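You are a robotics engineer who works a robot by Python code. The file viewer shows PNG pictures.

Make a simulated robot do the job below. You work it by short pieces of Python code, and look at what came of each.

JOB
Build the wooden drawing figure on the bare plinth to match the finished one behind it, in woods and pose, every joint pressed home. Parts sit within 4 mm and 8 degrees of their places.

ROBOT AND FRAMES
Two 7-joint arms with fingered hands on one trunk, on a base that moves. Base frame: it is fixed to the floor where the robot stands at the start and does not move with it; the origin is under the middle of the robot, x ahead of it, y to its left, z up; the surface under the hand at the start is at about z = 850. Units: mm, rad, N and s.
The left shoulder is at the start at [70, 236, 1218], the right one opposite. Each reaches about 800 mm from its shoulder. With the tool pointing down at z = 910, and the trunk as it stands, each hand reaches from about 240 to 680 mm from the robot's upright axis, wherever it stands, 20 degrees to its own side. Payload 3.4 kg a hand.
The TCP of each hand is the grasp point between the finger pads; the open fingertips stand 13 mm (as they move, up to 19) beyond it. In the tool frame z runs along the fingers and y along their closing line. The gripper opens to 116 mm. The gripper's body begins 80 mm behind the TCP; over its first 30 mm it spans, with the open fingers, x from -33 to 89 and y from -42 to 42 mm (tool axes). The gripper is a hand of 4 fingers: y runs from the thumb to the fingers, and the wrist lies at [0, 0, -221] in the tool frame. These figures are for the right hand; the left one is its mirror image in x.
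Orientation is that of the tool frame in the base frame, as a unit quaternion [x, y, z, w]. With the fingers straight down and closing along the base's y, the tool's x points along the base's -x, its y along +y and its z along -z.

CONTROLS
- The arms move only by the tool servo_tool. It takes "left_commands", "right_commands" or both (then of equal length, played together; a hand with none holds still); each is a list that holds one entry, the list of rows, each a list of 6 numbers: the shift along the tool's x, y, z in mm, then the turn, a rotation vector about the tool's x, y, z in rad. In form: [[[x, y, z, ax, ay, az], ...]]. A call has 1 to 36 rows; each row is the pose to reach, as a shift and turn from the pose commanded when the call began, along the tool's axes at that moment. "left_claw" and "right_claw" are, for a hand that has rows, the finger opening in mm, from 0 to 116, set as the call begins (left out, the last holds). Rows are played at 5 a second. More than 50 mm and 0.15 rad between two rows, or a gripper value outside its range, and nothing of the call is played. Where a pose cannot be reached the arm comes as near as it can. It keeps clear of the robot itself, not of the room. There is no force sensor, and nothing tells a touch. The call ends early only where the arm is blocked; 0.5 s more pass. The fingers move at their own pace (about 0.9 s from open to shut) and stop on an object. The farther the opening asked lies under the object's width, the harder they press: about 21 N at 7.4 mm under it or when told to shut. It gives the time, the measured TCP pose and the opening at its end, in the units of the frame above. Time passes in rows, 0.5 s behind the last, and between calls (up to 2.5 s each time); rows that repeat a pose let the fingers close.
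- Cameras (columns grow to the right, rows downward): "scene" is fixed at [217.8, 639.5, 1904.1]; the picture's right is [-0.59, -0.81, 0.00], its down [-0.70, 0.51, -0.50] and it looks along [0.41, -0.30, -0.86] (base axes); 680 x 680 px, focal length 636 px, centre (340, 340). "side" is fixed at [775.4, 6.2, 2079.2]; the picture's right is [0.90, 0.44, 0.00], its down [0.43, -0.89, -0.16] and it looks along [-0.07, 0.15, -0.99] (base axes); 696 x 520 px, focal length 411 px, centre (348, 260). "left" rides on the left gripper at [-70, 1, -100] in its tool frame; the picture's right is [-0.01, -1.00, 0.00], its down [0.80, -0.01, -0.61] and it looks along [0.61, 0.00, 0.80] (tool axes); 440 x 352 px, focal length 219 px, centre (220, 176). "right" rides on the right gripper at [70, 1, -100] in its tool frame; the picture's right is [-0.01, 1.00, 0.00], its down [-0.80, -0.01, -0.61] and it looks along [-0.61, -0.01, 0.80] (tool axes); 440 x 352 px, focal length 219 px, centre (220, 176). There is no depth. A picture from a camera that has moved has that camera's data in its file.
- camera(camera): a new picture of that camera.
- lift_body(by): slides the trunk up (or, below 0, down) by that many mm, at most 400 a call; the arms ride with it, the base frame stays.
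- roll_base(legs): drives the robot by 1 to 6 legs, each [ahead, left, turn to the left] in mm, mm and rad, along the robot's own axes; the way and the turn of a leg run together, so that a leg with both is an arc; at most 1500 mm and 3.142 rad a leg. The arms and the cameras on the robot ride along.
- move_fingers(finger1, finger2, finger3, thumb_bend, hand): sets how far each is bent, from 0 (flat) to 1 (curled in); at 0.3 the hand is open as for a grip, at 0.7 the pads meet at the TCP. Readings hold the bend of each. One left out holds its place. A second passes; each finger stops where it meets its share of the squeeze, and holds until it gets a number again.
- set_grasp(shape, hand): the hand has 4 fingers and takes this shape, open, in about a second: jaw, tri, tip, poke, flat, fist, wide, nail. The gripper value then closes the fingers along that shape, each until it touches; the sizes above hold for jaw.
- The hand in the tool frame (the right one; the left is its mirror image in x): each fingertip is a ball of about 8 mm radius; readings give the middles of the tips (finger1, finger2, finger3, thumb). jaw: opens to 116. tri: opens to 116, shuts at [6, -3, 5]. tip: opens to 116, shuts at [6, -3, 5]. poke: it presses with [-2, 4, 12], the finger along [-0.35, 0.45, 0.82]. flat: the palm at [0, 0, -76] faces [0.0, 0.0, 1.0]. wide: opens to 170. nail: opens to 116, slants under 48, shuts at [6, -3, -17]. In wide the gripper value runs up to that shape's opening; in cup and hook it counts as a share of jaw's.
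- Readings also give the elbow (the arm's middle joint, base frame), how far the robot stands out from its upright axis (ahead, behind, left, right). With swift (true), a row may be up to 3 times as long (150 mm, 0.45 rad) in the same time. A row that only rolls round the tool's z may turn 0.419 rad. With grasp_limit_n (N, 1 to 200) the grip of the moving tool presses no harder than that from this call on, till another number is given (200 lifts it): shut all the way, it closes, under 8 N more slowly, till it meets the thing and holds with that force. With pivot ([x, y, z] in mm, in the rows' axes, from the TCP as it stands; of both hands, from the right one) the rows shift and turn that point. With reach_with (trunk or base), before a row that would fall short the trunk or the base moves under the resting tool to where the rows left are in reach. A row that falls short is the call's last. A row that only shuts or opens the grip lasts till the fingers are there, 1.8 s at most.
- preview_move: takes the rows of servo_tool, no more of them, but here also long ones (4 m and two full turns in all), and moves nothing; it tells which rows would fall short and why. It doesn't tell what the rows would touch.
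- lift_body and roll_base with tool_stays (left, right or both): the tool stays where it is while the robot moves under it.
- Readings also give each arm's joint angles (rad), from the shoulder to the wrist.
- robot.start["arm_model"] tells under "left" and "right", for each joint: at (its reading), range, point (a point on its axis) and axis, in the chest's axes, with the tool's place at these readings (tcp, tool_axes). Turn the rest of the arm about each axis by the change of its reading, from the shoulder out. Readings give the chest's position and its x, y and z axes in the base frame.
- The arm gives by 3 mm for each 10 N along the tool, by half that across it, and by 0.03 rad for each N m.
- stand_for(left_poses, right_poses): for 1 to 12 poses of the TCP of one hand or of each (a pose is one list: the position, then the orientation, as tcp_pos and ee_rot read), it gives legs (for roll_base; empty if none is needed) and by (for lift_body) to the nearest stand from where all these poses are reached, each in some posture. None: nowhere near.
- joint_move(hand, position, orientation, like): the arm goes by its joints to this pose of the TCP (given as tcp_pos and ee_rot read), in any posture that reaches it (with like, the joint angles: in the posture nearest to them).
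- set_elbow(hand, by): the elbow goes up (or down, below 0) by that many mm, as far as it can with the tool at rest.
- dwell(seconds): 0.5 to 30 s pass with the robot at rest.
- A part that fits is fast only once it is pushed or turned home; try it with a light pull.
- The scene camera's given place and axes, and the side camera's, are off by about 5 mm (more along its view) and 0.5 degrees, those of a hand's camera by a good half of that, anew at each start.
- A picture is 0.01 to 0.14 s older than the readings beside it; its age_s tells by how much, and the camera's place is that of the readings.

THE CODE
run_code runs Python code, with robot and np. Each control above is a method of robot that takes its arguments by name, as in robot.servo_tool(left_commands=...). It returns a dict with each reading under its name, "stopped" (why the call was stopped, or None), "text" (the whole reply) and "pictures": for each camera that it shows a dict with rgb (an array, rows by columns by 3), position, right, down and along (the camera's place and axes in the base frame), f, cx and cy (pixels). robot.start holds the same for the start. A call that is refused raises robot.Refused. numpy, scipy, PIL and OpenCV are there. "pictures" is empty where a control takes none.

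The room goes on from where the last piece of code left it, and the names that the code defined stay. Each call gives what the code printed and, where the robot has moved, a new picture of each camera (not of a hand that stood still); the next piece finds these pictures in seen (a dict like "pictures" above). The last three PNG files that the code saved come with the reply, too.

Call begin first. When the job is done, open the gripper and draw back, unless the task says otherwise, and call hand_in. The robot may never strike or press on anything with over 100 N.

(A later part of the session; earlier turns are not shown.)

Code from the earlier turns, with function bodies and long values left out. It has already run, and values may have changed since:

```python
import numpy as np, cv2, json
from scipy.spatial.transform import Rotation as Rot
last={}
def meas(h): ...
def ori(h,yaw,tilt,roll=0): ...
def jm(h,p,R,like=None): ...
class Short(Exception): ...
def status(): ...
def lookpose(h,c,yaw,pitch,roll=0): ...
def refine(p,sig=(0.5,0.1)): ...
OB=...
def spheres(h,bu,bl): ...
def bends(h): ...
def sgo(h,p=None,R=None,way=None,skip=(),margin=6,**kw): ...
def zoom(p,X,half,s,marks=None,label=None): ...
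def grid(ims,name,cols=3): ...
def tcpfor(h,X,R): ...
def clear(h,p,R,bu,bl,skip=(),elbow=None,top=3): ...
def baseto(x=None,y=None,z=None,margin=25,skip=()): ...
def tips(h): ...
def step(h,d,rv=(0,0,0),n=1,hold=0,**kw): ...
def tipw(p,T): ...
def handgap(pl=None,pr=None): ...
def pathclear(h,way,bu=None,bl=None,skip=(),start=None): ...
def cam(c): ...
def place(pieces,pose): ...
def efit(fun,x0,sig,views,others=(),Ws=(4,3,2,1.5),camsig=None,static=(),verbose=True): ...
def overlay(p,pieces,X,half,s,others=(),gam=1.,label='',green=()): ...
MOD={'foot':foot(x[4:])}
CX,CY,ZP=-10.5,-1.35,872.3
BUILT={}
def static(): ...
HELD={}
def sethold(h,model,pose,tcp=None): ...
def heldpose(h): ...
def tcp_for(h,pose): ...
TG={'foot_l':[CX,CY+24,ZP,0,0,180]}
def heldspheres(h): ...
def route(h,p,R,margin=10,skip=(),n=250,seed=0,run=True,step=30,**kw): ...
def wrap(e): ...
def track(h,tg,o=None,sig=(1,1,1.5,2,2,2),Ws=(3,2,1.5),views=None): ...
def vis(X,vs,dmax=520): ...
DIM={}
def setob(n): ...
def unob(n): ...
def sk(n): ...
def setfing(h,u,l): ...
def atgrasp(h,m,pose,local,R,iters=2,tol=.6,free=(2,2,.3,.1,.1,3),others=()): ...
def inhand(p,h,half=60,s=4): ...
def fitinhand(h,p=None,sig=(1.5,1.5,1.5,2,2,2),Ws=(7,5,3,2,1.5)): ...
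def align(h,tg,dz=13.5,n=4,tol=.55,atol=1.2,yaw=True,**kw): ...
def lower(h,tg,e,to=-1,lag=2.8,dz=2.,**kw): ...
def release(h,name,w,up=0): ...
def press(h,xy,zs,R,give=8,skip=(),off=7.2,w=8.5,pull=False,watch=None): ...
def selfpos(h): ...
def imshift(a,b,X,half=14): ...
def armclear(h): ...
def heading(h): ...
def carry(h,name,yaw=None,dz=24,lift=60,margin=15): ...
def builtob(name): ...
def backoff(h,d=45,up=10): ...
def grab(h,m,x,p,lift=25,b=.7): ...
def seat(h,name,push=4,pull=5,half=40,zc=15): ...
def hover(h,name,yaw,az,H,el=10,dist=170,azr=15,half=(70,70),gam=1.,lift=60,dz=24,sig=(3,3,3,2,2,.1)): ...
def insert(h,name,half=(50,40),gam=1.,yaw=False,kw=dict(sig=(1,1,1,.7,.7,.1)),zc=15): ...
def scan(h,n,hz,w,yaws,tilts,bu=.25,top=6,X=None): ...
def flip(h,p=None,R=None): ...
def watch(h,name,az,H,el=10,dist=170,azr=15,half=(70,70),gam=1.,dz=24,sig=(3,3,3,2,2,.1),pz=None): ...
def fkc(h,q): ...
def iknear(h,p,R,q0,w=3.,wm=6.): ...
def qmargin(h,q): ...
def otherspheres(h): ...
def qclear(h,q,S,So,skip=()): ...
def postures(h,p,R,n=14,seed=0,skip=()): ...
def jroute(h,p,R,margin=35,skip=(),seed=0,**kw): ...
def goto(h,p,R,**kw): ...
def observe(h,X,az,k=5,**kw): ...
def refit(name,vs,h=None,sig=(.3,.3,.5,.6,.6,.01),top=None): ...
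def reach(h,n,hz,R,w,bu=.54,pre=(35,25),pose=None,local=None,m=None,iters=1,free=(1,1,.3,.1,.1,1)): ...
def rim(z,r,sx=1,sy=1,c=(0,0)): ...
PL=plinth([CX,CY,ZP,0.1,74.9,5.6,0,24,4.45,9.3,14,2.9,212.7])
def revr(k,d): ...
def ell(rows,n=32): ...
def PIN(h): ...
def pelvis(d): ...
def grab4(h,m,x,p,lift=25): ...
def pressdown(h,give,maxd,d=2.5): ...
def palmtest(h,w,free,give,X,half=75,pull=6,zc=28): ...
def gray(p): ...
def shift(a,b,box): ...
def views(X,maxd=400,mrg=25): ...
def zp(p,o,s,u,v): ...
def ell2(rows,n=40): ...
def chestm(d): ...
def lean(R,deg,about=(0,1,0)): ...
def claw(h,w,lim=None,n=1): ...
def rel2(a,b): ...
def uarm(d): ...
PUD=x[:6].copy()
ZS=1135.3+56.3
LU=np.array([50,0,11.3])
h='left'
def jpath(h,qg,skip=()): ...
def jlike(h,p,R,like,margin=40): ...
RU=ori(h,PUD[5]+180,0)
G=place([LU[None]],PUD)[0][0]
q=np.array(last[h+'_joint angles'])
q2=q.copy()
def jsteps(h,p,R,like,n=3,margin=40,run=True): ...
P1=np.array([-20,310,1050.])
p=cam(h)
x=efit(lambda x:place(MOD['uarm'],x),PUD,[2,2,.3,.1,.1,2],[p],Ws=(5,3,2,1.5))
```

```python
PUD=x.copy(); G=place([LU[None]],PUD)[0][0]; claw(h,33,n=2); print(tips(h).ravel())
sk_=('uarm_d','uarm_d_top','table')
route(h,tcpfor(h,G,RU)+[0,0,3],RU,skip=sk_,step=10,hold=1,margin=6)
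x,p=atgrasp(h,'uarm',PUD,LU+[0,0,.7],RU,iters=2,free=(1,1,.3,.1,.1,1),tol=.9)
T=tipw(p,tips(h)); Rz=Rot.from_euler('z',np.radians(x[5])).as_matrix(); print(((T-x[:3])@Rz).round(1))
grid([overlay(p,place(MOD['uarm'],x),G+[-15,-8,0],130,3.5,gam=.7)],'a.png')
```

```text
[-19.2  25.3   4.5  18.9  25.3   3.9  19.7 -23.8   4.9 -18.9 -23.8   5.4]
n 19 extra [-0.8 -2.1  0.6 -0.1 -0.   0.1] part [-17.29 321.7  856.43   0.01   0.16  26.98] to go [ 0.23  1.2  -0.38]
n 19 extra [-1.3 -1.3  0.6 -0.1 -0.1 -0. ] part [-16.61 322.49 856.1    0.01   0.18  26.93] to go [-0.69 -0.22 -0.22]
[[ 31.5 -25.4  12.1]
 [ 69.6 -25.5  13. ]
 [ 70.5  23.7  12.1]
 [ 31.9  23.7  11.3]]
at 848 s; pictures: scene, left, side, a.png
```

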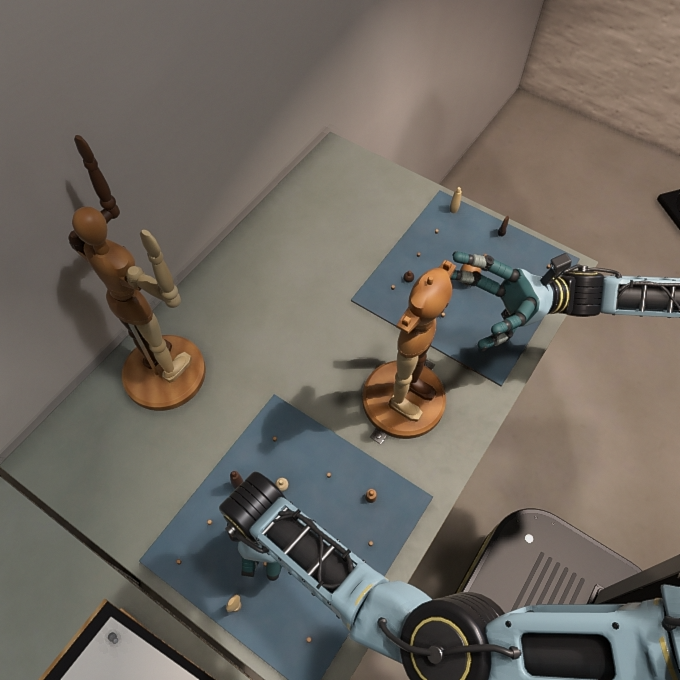

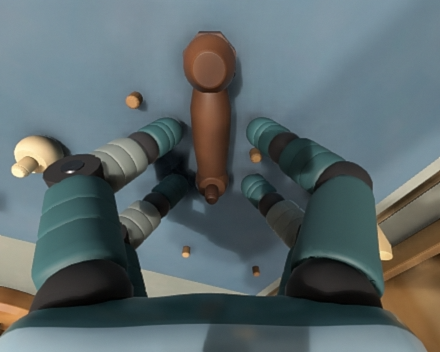

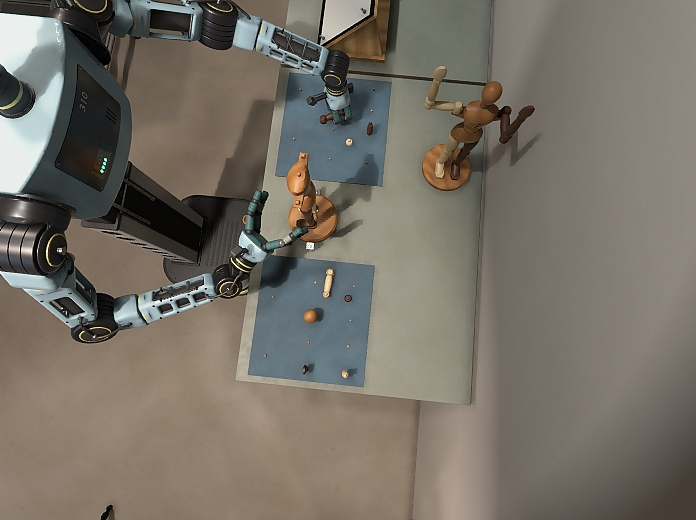

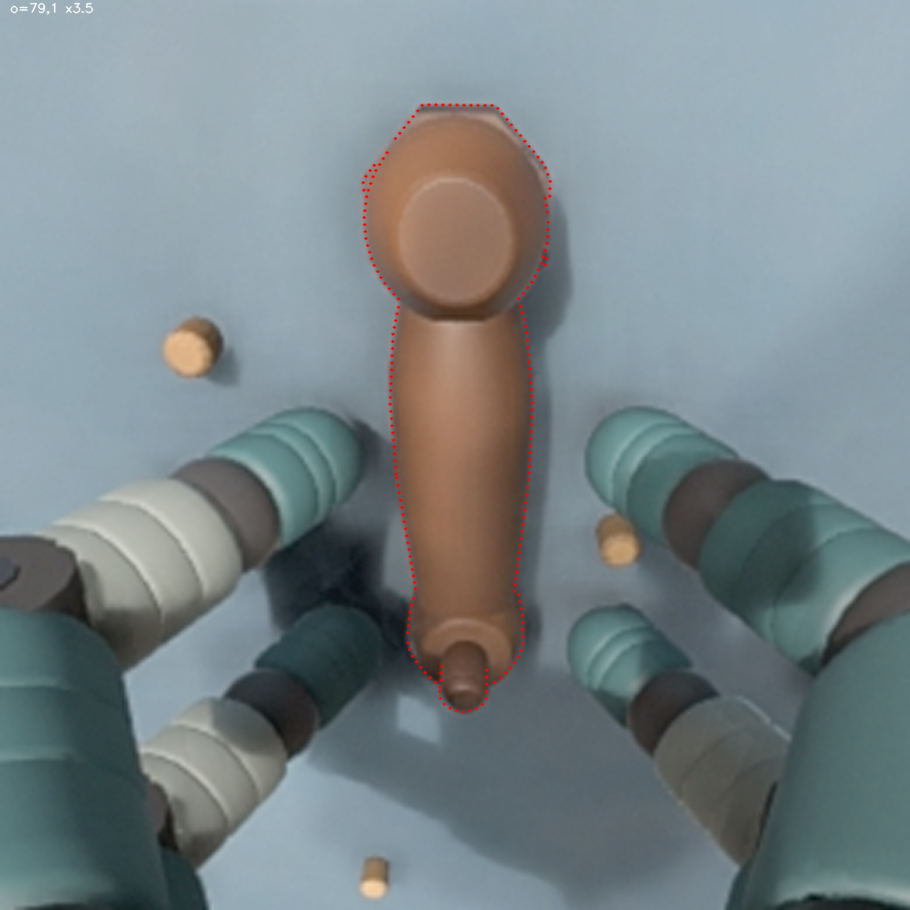

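```python
step(h,Rz@np.array([-1.5,.6,-1.6]),hold=1)
p=cam(h); refine(p); x=efit(lambda x:place(MOD['uarm'],x),x,[1,1,.3,.1,.1,1],[p],Ws=(3,2,1.5))
def grabc(h,m,x,p,lim=12,lift=25):
    claw(h,0,lim,n=3); print('closed',tips(h).ravel())
    P=tipw(p,[[0,0,0]])[0]; sethold(h,m,np.array(x),(P,p['tcp'][1]))
    step(h,(0,0,lift),n=max(2,int(lift/5))); print('lifted',tips(h).ravel())
grabc(h,'uarm',x,p)
p=fitinhand(h); print(heldpose(h))
grid([overlay(p,place(MOD['uarm'],heldpose(h)),G+[-15,-8,25],130,3.5,gam=.7)],'a.png')
```

```text
fit [-17.53 321.04 856.58   0.     0.18  27.08] sd [0.04 0.04 0.14 0.1  0.09 0.07] n/med [(276, 0.2)]
closed [-18.7  16.1   3.5  18.6  16.6   4.2  19.2 -13.9   4.2 -18.6 -13.9   3.9]
lifted [-18.7  16.1   3.5  18.6  16.6   4.2  19.2 -13.9   4.2 -18.6 -13.9   3.9]
fit [-17.76 323.82 882.64   0.15  -0.24  27.22] sd [0.05 0.08 0.22 0.36 0.24 0.1 ] n/med [(205, 0.24)]
in-hand change [-0.76  2.77 -0.32  0.26 -0.42  0.15]
[-17.76 323.82 882.64   0.15  -0.24  27.22]
at 852 s; pictures: scene, left, side, a.png
```

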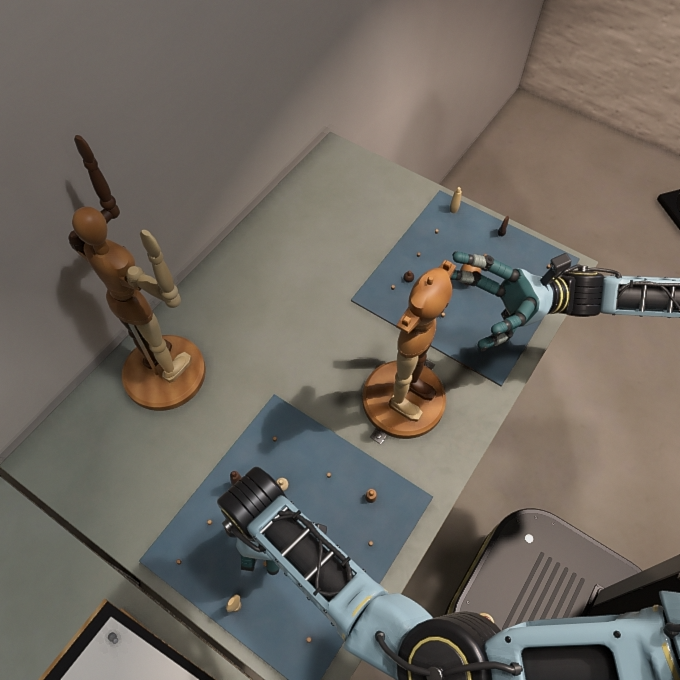

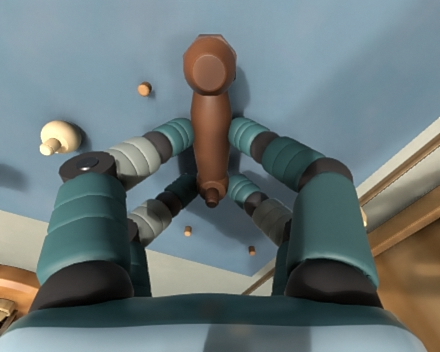

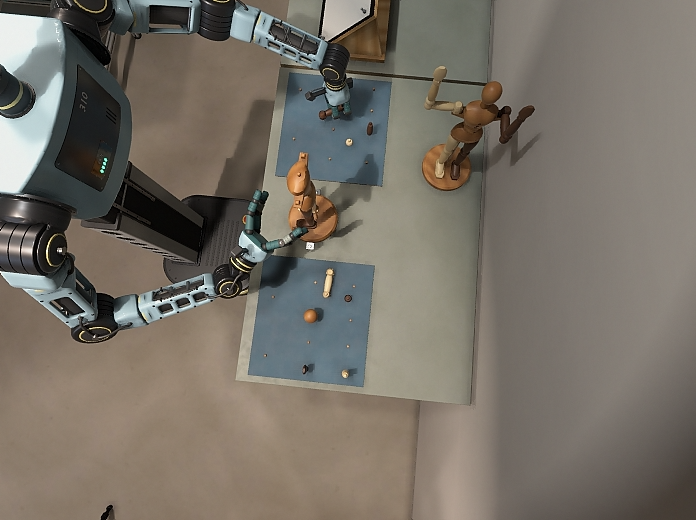

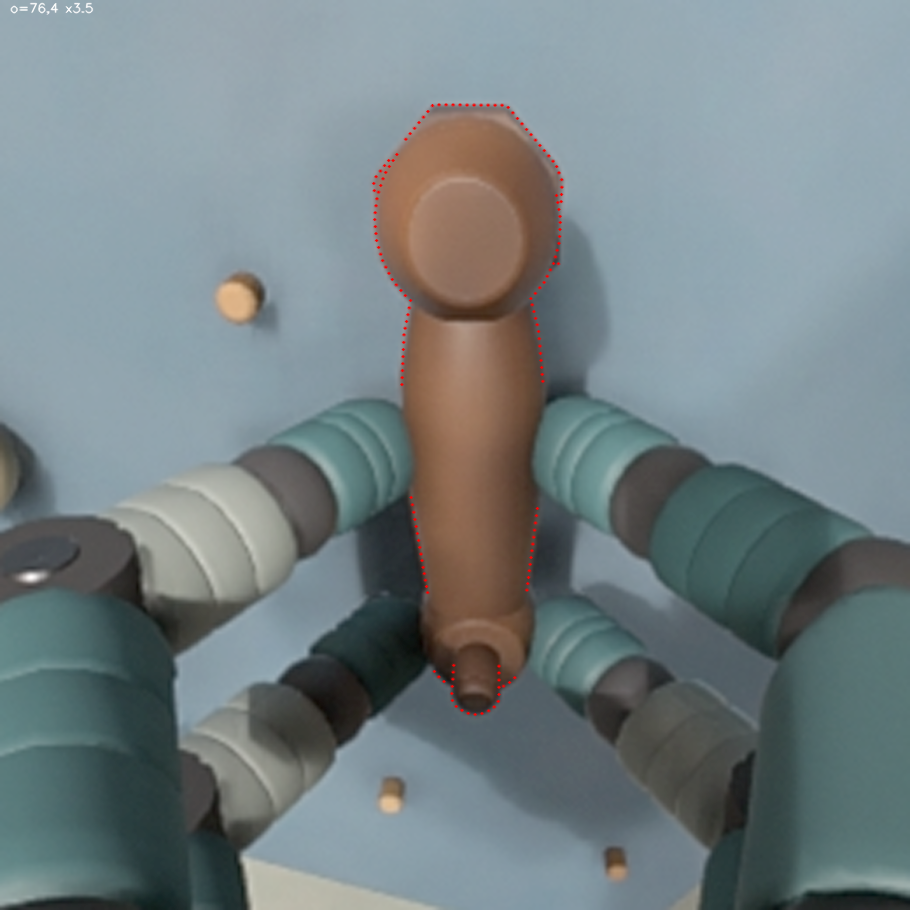

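```python
for k in('uarm_d','uarm_d_top'): OB.pop(k)
backoff('right',70,0)
step(h,(0,0,90),n=4)
sgo(h,way=[(np.array([-10,310,1130.]),ori(h,-90,0)),(np.array([-50,260,1240.]),ori(h,-10,0))],margin=25)
baseto(-525,-90,1410)
pT,RTt=tcp_for(h,np.add(TG['uarm_d'],[0,0,24,0,0,0])); print(pT,meas(h)[0])
way=[(np.array([-80,100,1285.]),RTt),(np.array([-75,pT[1]-5,1280.]),RTt),(pT+[0,0,15],RTt),(pT,RTt)]
print(pathclear(h,way)); sgo(h,way=way,step=25,hold=1)
status(); print(heldpose(h))
```

```text
[ -61.26  -56.09 1230.01] [ -58.58  173.82 1278.4 ]
[(13.4, 'B_chest_b'), (25.1, 'B_chest_c'), (29.5, 'B_chest_peg')]
base [-525.79  -91.17] -0.1 chest z 1409.8
left [ -61.92  -59.3  1230.8 ] q [1.614, 0.367, -1.494, 1.599, 1.614, -1.66, 2.798] elbow [-194.  217. 1424.] w 16.9
right [-107.98 -216.85 1173.  ] q [-0.351, 0.618, -0.253, 1.873, -0.274, 0.789, 2.349] elbow [-506. -480. 1186.] w 115.9
[ -11.26  -60.09 1216.37   -0.13    0.02  179.88]
at 868 s; pictures: scene, right, left, side
```

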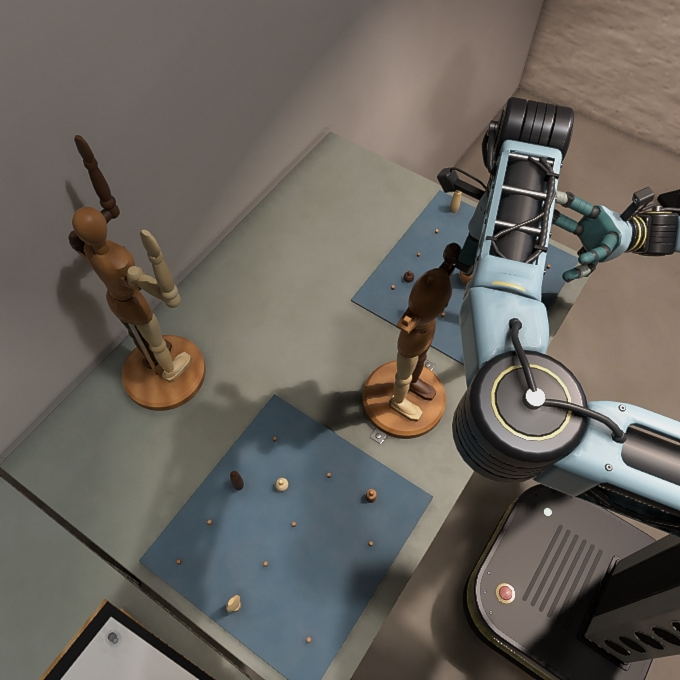

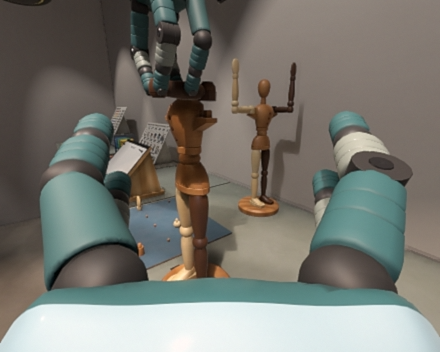

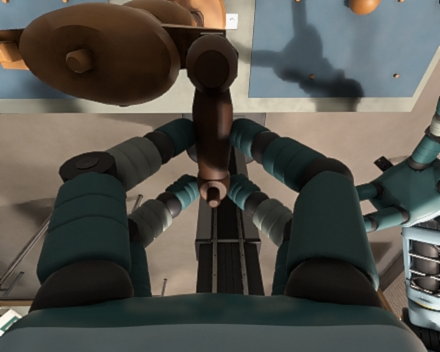

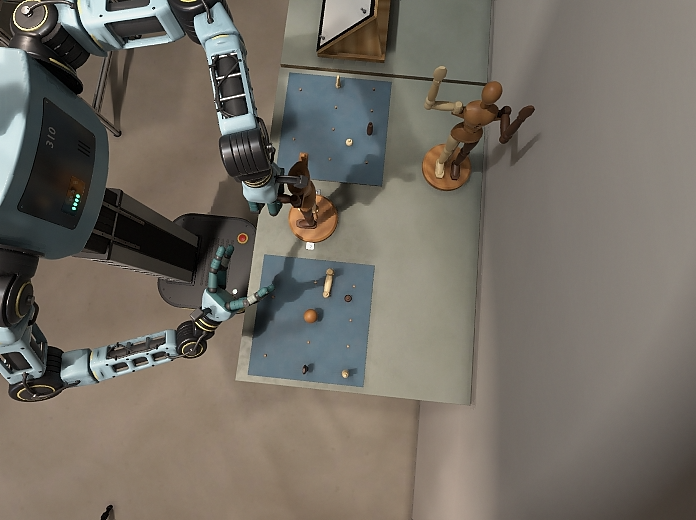

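```python
X=np.array(TG['uarm_d'][:3])
OB['tmp']=((CX,CY-55,1226),(CX-66,CY-55,1226),14);OB['tmp2']=((CX,CY-55,1202),(CX-66,CY-55,1202),14)
observe('right',X+[-15,0,10],85,el=3,dist=150,azr=15,pts=[X+[0,0,z] for z in(-50,0,30,50)]+[X+[-75,0,50],X+[-75,0,0]])
status()
x,e,vs=track(h,TG['uarm_d'],sig=(2,2,2,2,2,2),Ws=(7,5,3,2,1.5)); print(e,[v['extra'] for v in vs])
grid([overlay(vs[0],place(MOD['uarm'],x),X+[-20,30,15],130,3,green=static(),gam=.55),overlay(vs[1],place(MOD['uarm'],x),X+[-15,0,0],130,3,green=static(),gam=.7)],'a.png')
```

```text
view [ 91.  46. 183.   8.  21.]
base [-525.82  -91.26] -0.1 chest z 1418.7
left [ -62.04  -59.04 1230.8 ] q [1.604, 0.372, -1.503, 1.611, 1.602, -1.648, 2.805] elbow [-192.  220. 1428.] w 16.9
right [ -33.36 -132.59 1223.  ] q [1.772, 0.717, -2.112, 1.52, -0.19, 0.901, 3.032] elbow [-236. -486. 1448.] w 115.9
[-1.29 -2.42 21.35  0.5   1.48  0.44] [array([-0.92, -2.32,  1.58, -0.14,  0.29, -0.47]), array([-0.86,  0.99,  0.94,  0.03,  0.07, -0.04])]
at 871 s; pictures: scene, right, side, a.png
```

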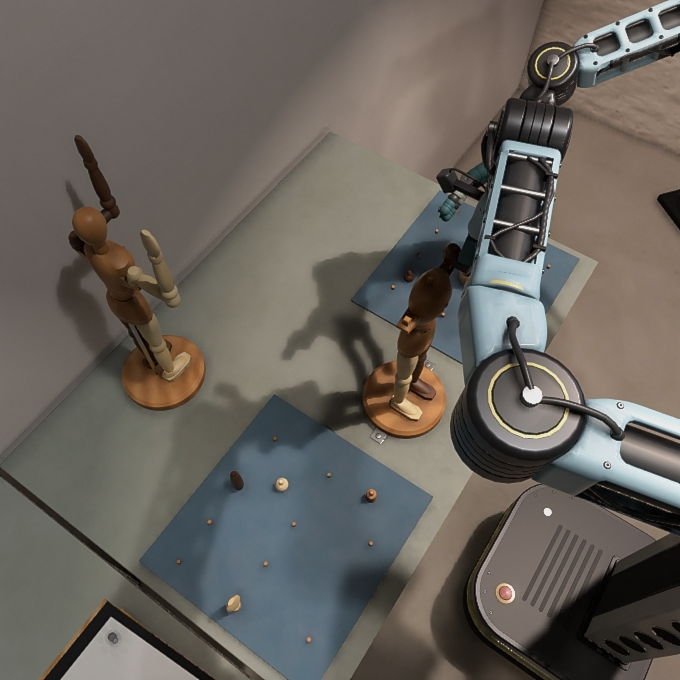

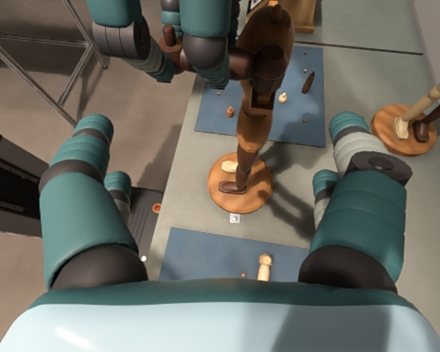

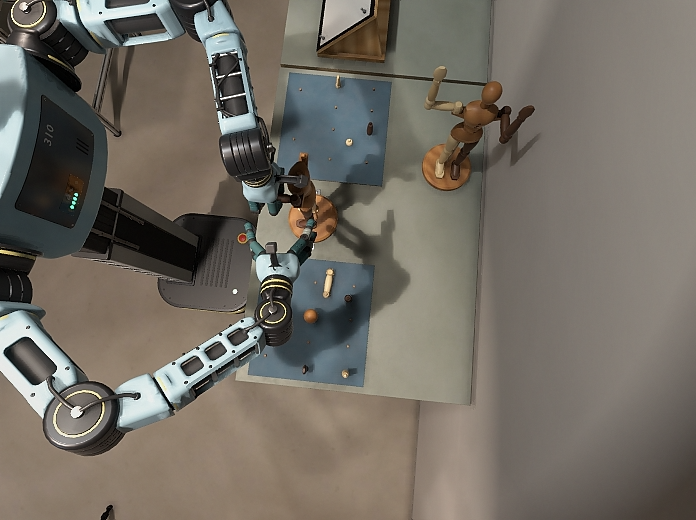

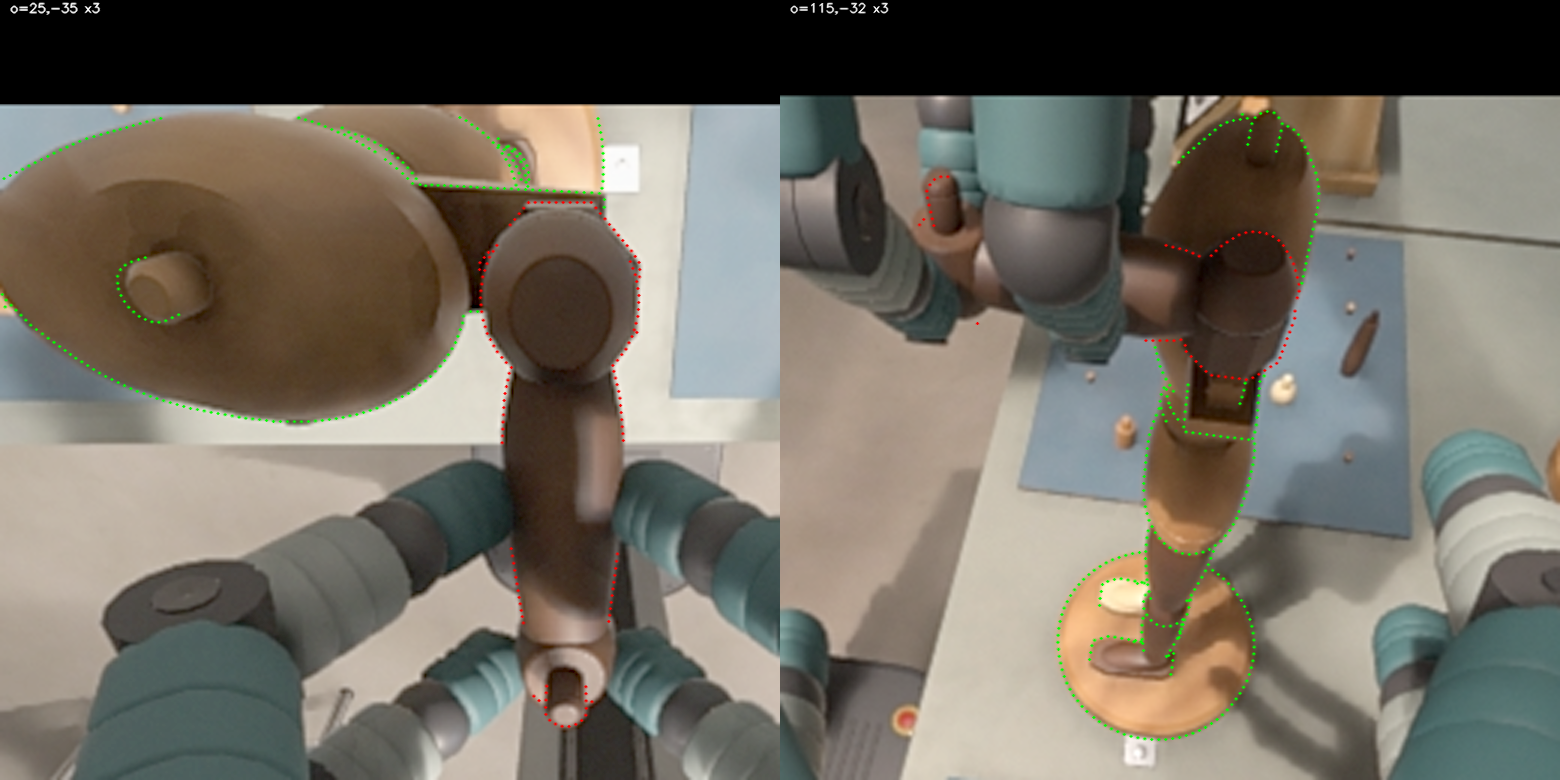

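```python
vsteep=vs[1]
pO,RO=lookpose('right',X+[-22,-160,8],84,22); print(pO,clear('right',pO,RO,.3,.3),handgap(pr=(pO,RO)))
p0,R0=meas('right')
sgo('right',way=[(p0+[0,-45,-25],R0),(pO+[0,-35,0],RO),(pO,RO)],margin=12,hold=1)
status()
vs=[cam('left'),cam('right')]
for v in vs: v['extra']=np.zeros(6)
oth=PL+[P for k in BUILT if k!='chest' for P in place(MOD[BUILT[k][0]],BUILT[k][1])]
cur=place(MOD['uarm'],heldpose(h))
xc=efit(lambda x:place(MOD['chest'],x),BUILT['chest'][1],[.7,.7,.5,.7,.7,2],vs+[vsteep],others=cur,static=oth,camsig=(.8,.12),Ws=(5,3,2,1.5)); print([v['extra'] for v in vs])
grid([overlay(vs[0],place(MOD['chest'],xc),X+[-20,30,15],130,3,green=oth,gam=.55),overlay(vs[1],place(MOD['chest'],xc),X+[-15,0,-10],130,3,green=oth,gam=.7)],'a.png')
```

```text
[ -21.58 -102.35 1158.47] [(25.2, 'tmp2'), (40.9, 'tmp'), (55.3, 'B_brk')] 37.31726198941559
base [-525.79  -91.17] -0.1 chest z 1419.2
left [ -61.94  -59.08 1230.8 ] q [1.6, 0.372, -1.504, 1.611, 1.6, -1.644, 2.803] elbow [-194.  219. 1428.] w 16.9
right [ -20.64 -103.48 1157.3 ] q [0.977, 0.567, -1.689, 1.122, 0.408, 1.14, 2.272] elbow [-254. -452. 1281.] w 115.9
fit [ -10.67   -0.51 1136.61    1.38   -0.14  179.56] sd [0.15 0.25 0.22 0.13 0.11 0.11] n/med [(398, 0.38), (364, 0.31), (442, 0.26)]
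[array([-0.05, -0.85,  0.93, -0.08,  0.1 , -0.37]), array([-0.76, -0.2 , -2.07, -0.11,  0.16,  0.13])]
at 874 s; pictures: scene, right, side, a.png
```

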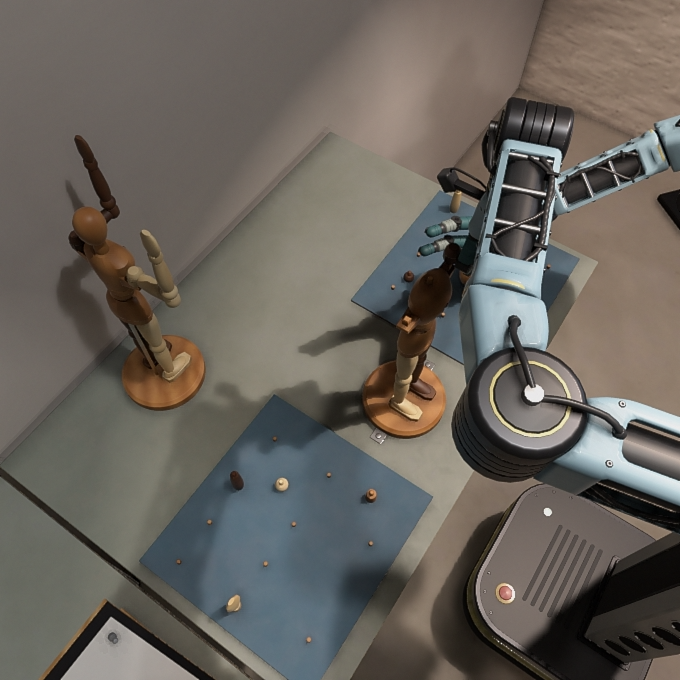

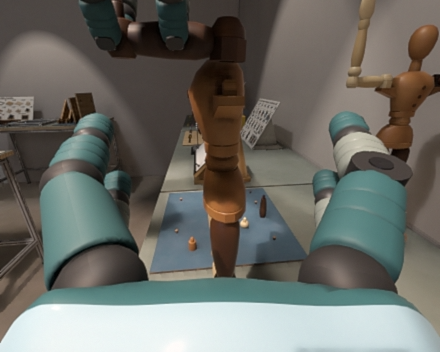

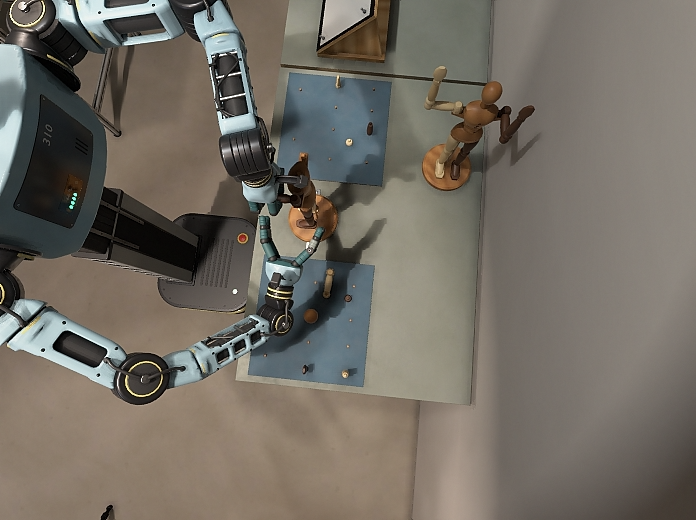

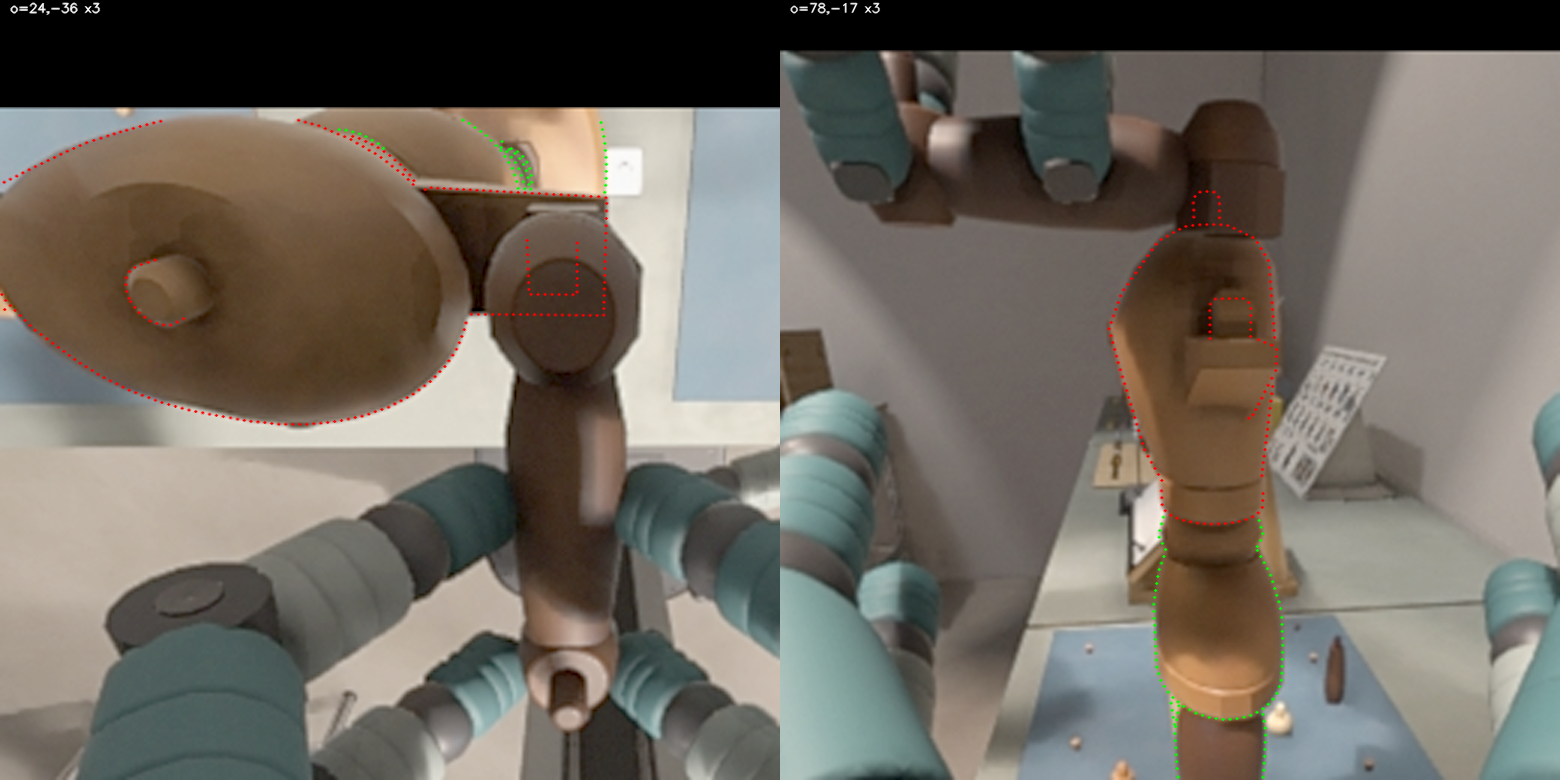

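```python
dd=DIM['chest']; zb_,yb_,xb_=dd[26],dd[27],dd[28]
ends=[np.array([(x_,s*y_,z_) for x_ in(xb_,-xb_) for y_ in(yb_-.3,yb_+.03) for z_ in(zb_+.02,zb_-5)]) for s in(1,-1)]
MOD['chest']=MOD['chest'][:8]+ends
REF={'names':None,'camsig':(.8,.12)}
def refpieces():
    if REF['names'] is None: return static(),[]
    f=lambda ks:[P for k in ks for P in place(MOD[BUILT[k][0]],BUILT[k][1])]
    return f(REF['names']),PL+f([k for k in BUILT if k not in REF['names']])
def track(h,tg,o=None,sig=(1,1,1.5,2,2,2),Ws=(3,2,1.5),views=None):
    o=('left' if h=='right' else 'right'); vs=[cam(h),cam(o)] if views is None else views
    st,rest=refpieces(); m=HELD[h][0]; x0=heldpose(h); cur=place(MOD[m],x0)
    for p in vs: p['extra']=np.zeros(6)
    efit(lambda x:[],[0],[1],vs,others=cur+rest,static=st,camsig=REF['camsig'],Ws=(6,4,2.5,1.5),verbose=False)
    P=tipw(vs[0],[[0,0,0]])[0]-vs[0]['tcp'][0]; x0=x0+np.r_[P,0,0,0]
    x=efit(lambda x:place(MOD[m],x),x0,sig,vs,others=st+rest,Ws=Ws,verbose=False); sethold(h,m,x-np.r_[P,0,0,0]); REF['off']=P
    return x,wrap(x-tg),vs
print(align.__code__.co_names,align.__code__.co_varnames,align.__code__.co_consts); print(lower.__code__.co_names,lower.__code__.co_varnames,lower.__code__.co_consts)
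REF.update(names=['chest'],camsig=(2,.25))
x,e,vs=track(h,TG['uarm_d'],sig=(2,2,2,1,1,1),Ws=(7,5,3,2,1.5)); print(e,[v['extra'] for v in vs],REF['off'])
def show2(x,vs,X0,X1,h0=100,h1=55,gam=(.55,.7),name='a.png'):
    m=HELD[vs[0]['name']][0]; st=refpieces()[0]
    grid([overlay(vs[0],place(MOD[m],x),X0,h0,330/h0,green=st,gam=gam[0]),overlay(vs[1],place(MOD[m],x),X1,h1,330/h1,green=st,gam=gam[1])],name)
show2(x,vs,X+[-15,20,15],X+[-10,0,10],110,55)
```

```text
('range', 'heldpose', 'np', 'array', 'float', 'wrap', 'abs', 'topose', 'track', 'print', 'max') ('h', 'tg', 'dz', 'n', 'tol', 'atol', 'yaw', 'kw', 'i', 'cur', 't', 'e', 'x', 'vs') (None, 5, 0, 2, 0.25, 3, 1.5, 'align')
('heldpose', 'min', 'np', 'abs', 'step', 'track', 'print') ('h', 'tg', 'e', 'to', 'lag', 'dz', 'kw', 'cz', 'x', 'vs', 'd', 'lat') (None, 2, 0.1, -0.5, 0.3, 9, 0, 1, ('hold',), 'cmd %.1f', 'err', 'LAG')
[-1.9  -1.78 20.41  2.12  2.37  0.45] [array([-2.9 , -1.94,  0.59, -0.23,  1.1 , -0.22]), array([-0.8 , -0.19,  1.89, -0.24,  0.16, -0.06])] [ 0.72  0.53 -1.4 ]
at 874 s; pictures: a.png
```

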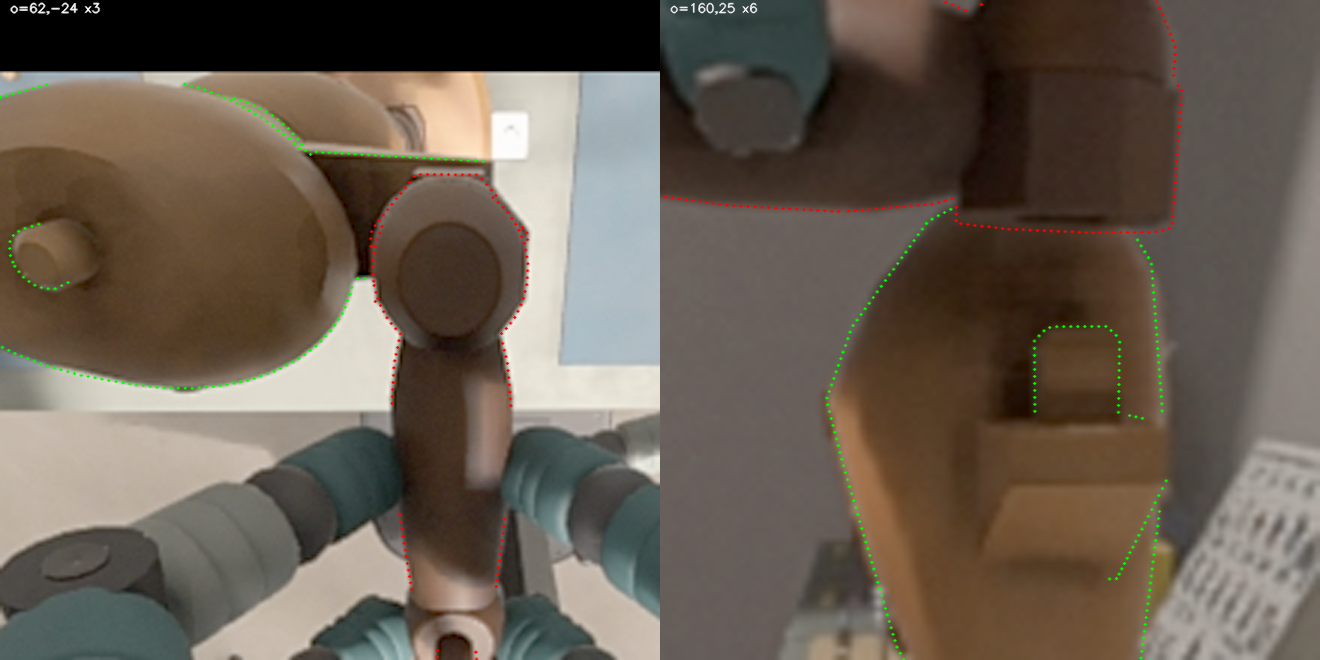

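```python
x0=heldpose(h); x0[3:]=[0,0,180]; sethold(h,'uarm',x0)
REF.update(names=['chest','pelvis'],camsig=(2,.06))
KW=dict(sig=(1.5,1.5,1.5,.15,.15,.3))
for it in range(3):
    x,e,vs=track(h,TG['uarm_d'],Ws=(5,3,2,1.5),**KW); print(e,[v['extra'].round(1) for v in vs],REF['off'])
    d=np.r_[-e[:2],14.5-e[2]]
    if np.abs(d).max()<.6: break
    if it<2: step(h,d,hold=1)
show2(x,vs,X+[-15,20,15],X+[-5,0,10],100,45)
```

```text
[-1.61 -2.57 21.76  0.06  1.02  0.01] [array([-0.8, -1.6,  2.3, -0. ,  0. , -0.1]), array([-0.2,  0.9,  0.3,  0. ,  0. ,  0.1])] [-0.17  0.77 -2.76]
[-0.4  -0.08 14.2   0.11  1.77  0.08] [array([ 0.2, -1. ,  1.9, -0.1, -0. , -0.1]), array([-0.2,  0.9, -0.5,  0. ,  0. ,  0. ])] [-0.53 -0.16 -2.06]
at 875 s; pictures: scene, left, side, a.png
```

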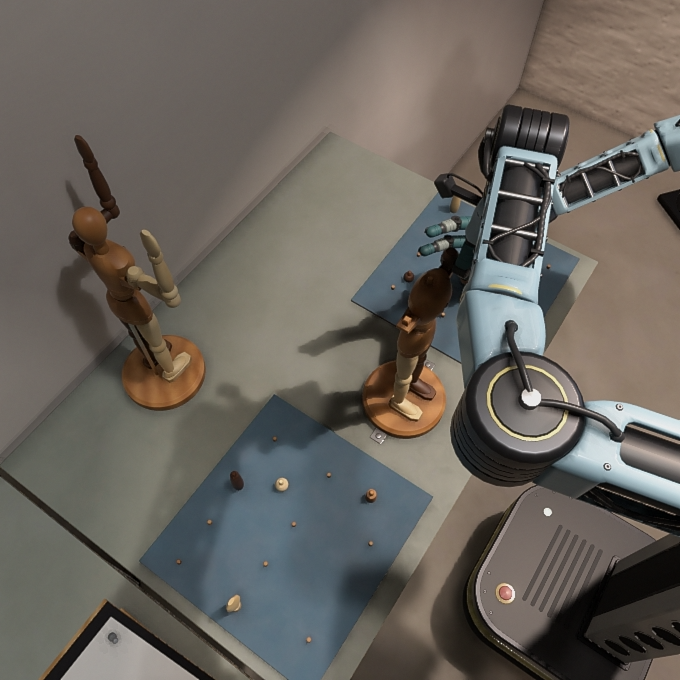

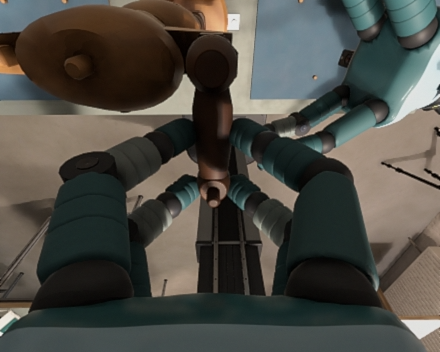

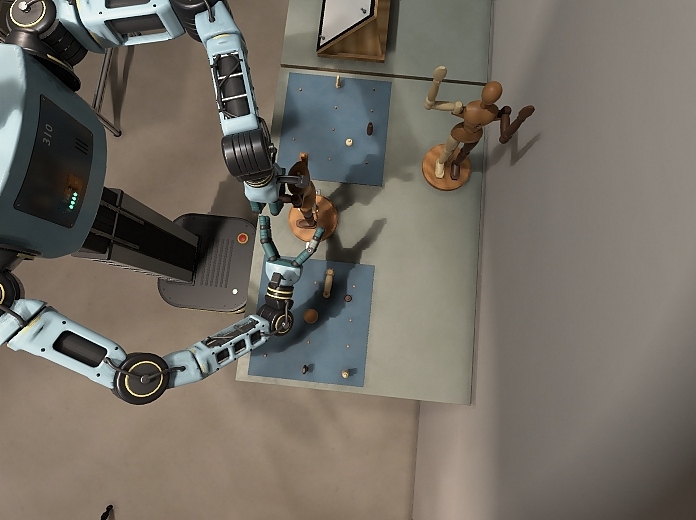

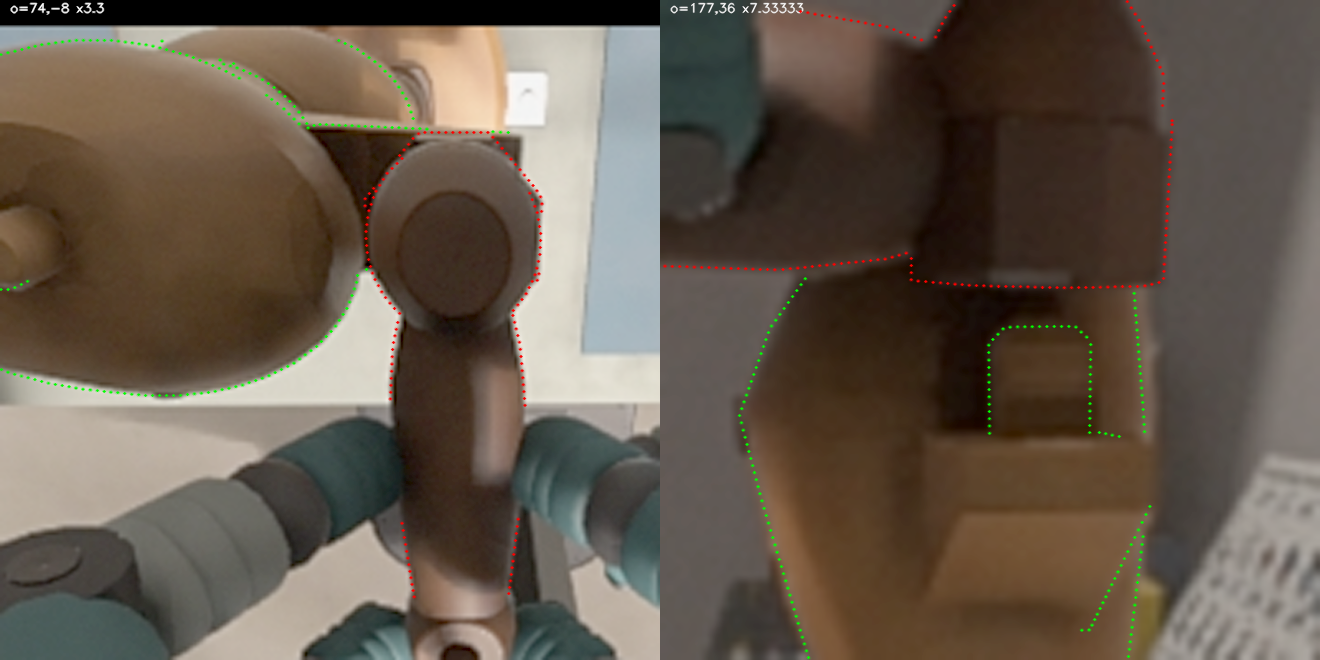

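```python
c=np.array([[CX-.1+9.5,CY-65.1,ZS],[CX-.1+9.5,CY-50,ZS]]); e_=np.array([[CX-.1+9.5,CY-65.1,ZS],[CX-.1+4,CY-65.1,ZS]])
im=zoom(vs[0],X+[3,0,8],34,14,marks=[c,e_]); im=(255*(im/255.)**.55).astype(np.uint8)
grid([im,overlay(vs[0],place(MOD['uarm'],x),X+[3,0,8],34,14,gam=.55)],'a.png')
```

```text
at 875 s; pictures: a.png
```

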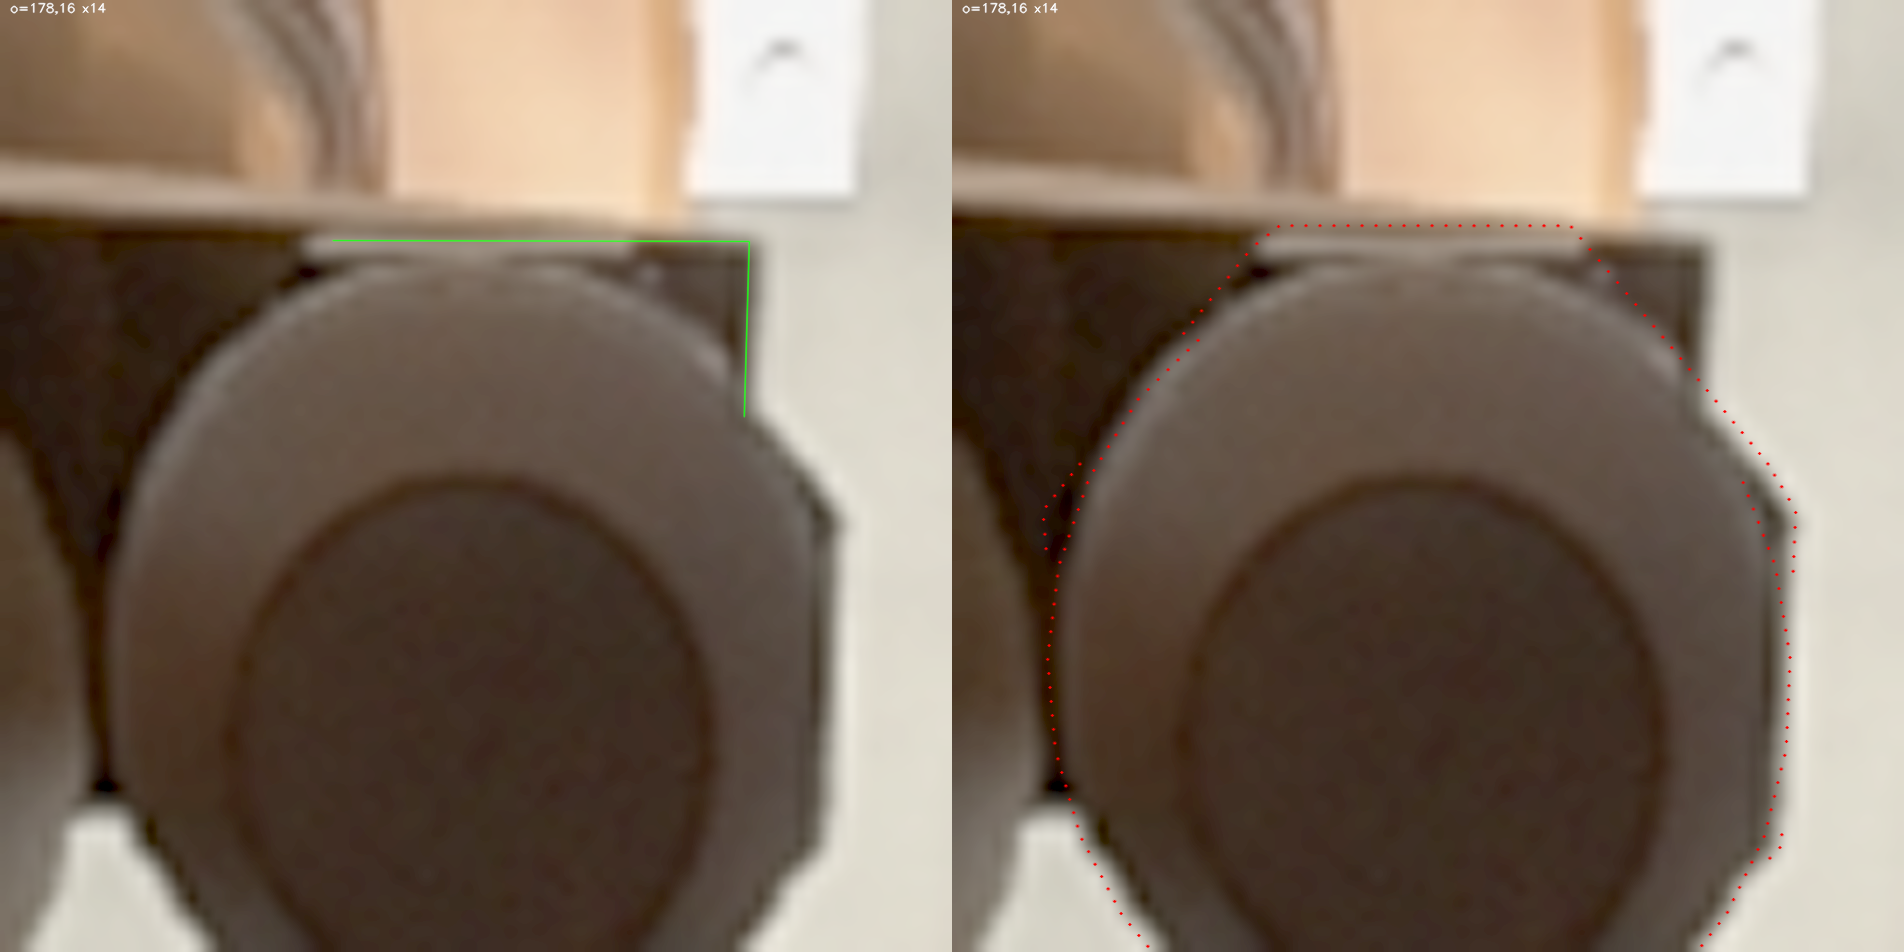

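```python
step(h,(.4,-.3,-1.5),hold=1); cz=e[2]-1.5
while cz>0:
    d=min(2,cz+.01); step(h,(0,0,-d),hold=1); cz-=d
    x,e,vs=track(h,TG['uarm_d'],Ws=(4,2.5,1.5),**KW); print('cmd %.1f'%cz,e,tips(h)[:,2])
    if e[2]-cz>2.8: print('LAG'); break
show2(x,vs,X+[-15,20,15],X+[-20,0,10],100,70)
```

```text
cmd 10.7 [-0.04  0.02 10.16  0.18  2.29 -0.06] [3.7 4.3 4.2 3.8]
cmd 8.7 [-0.39 -0.15  8.16  0.2   2.4  -0.1 ] [3.7 4.3 4.2 3.8]
cmd 6.7 [-0.39 -0.41  6.22  0.19  2.46 -0.01] [3.7 4.3 4.2 3.8]
cmd 4.7 [0.06 0.09 3.59 0.11 2.45 0.  ] [3.7 4.3 4.2 3.8]
cmd 2.7 [ 0.2  -0.11  2.07  0.1   2.52  0.32] [3.7 4.3 4.2 3.9]
cmd 0.7 [-0.47  0.09 -0.08  0.1   2.56 -0.03] [3.7 4.3 4.2 3.7]
cmd -0.0 [-0.45 -0.   -0.04  0.08  2.6  -0.04] [3.7 4.3 4.2 3.7]
at 884 s; pictures: scene, left, side, a.png
```

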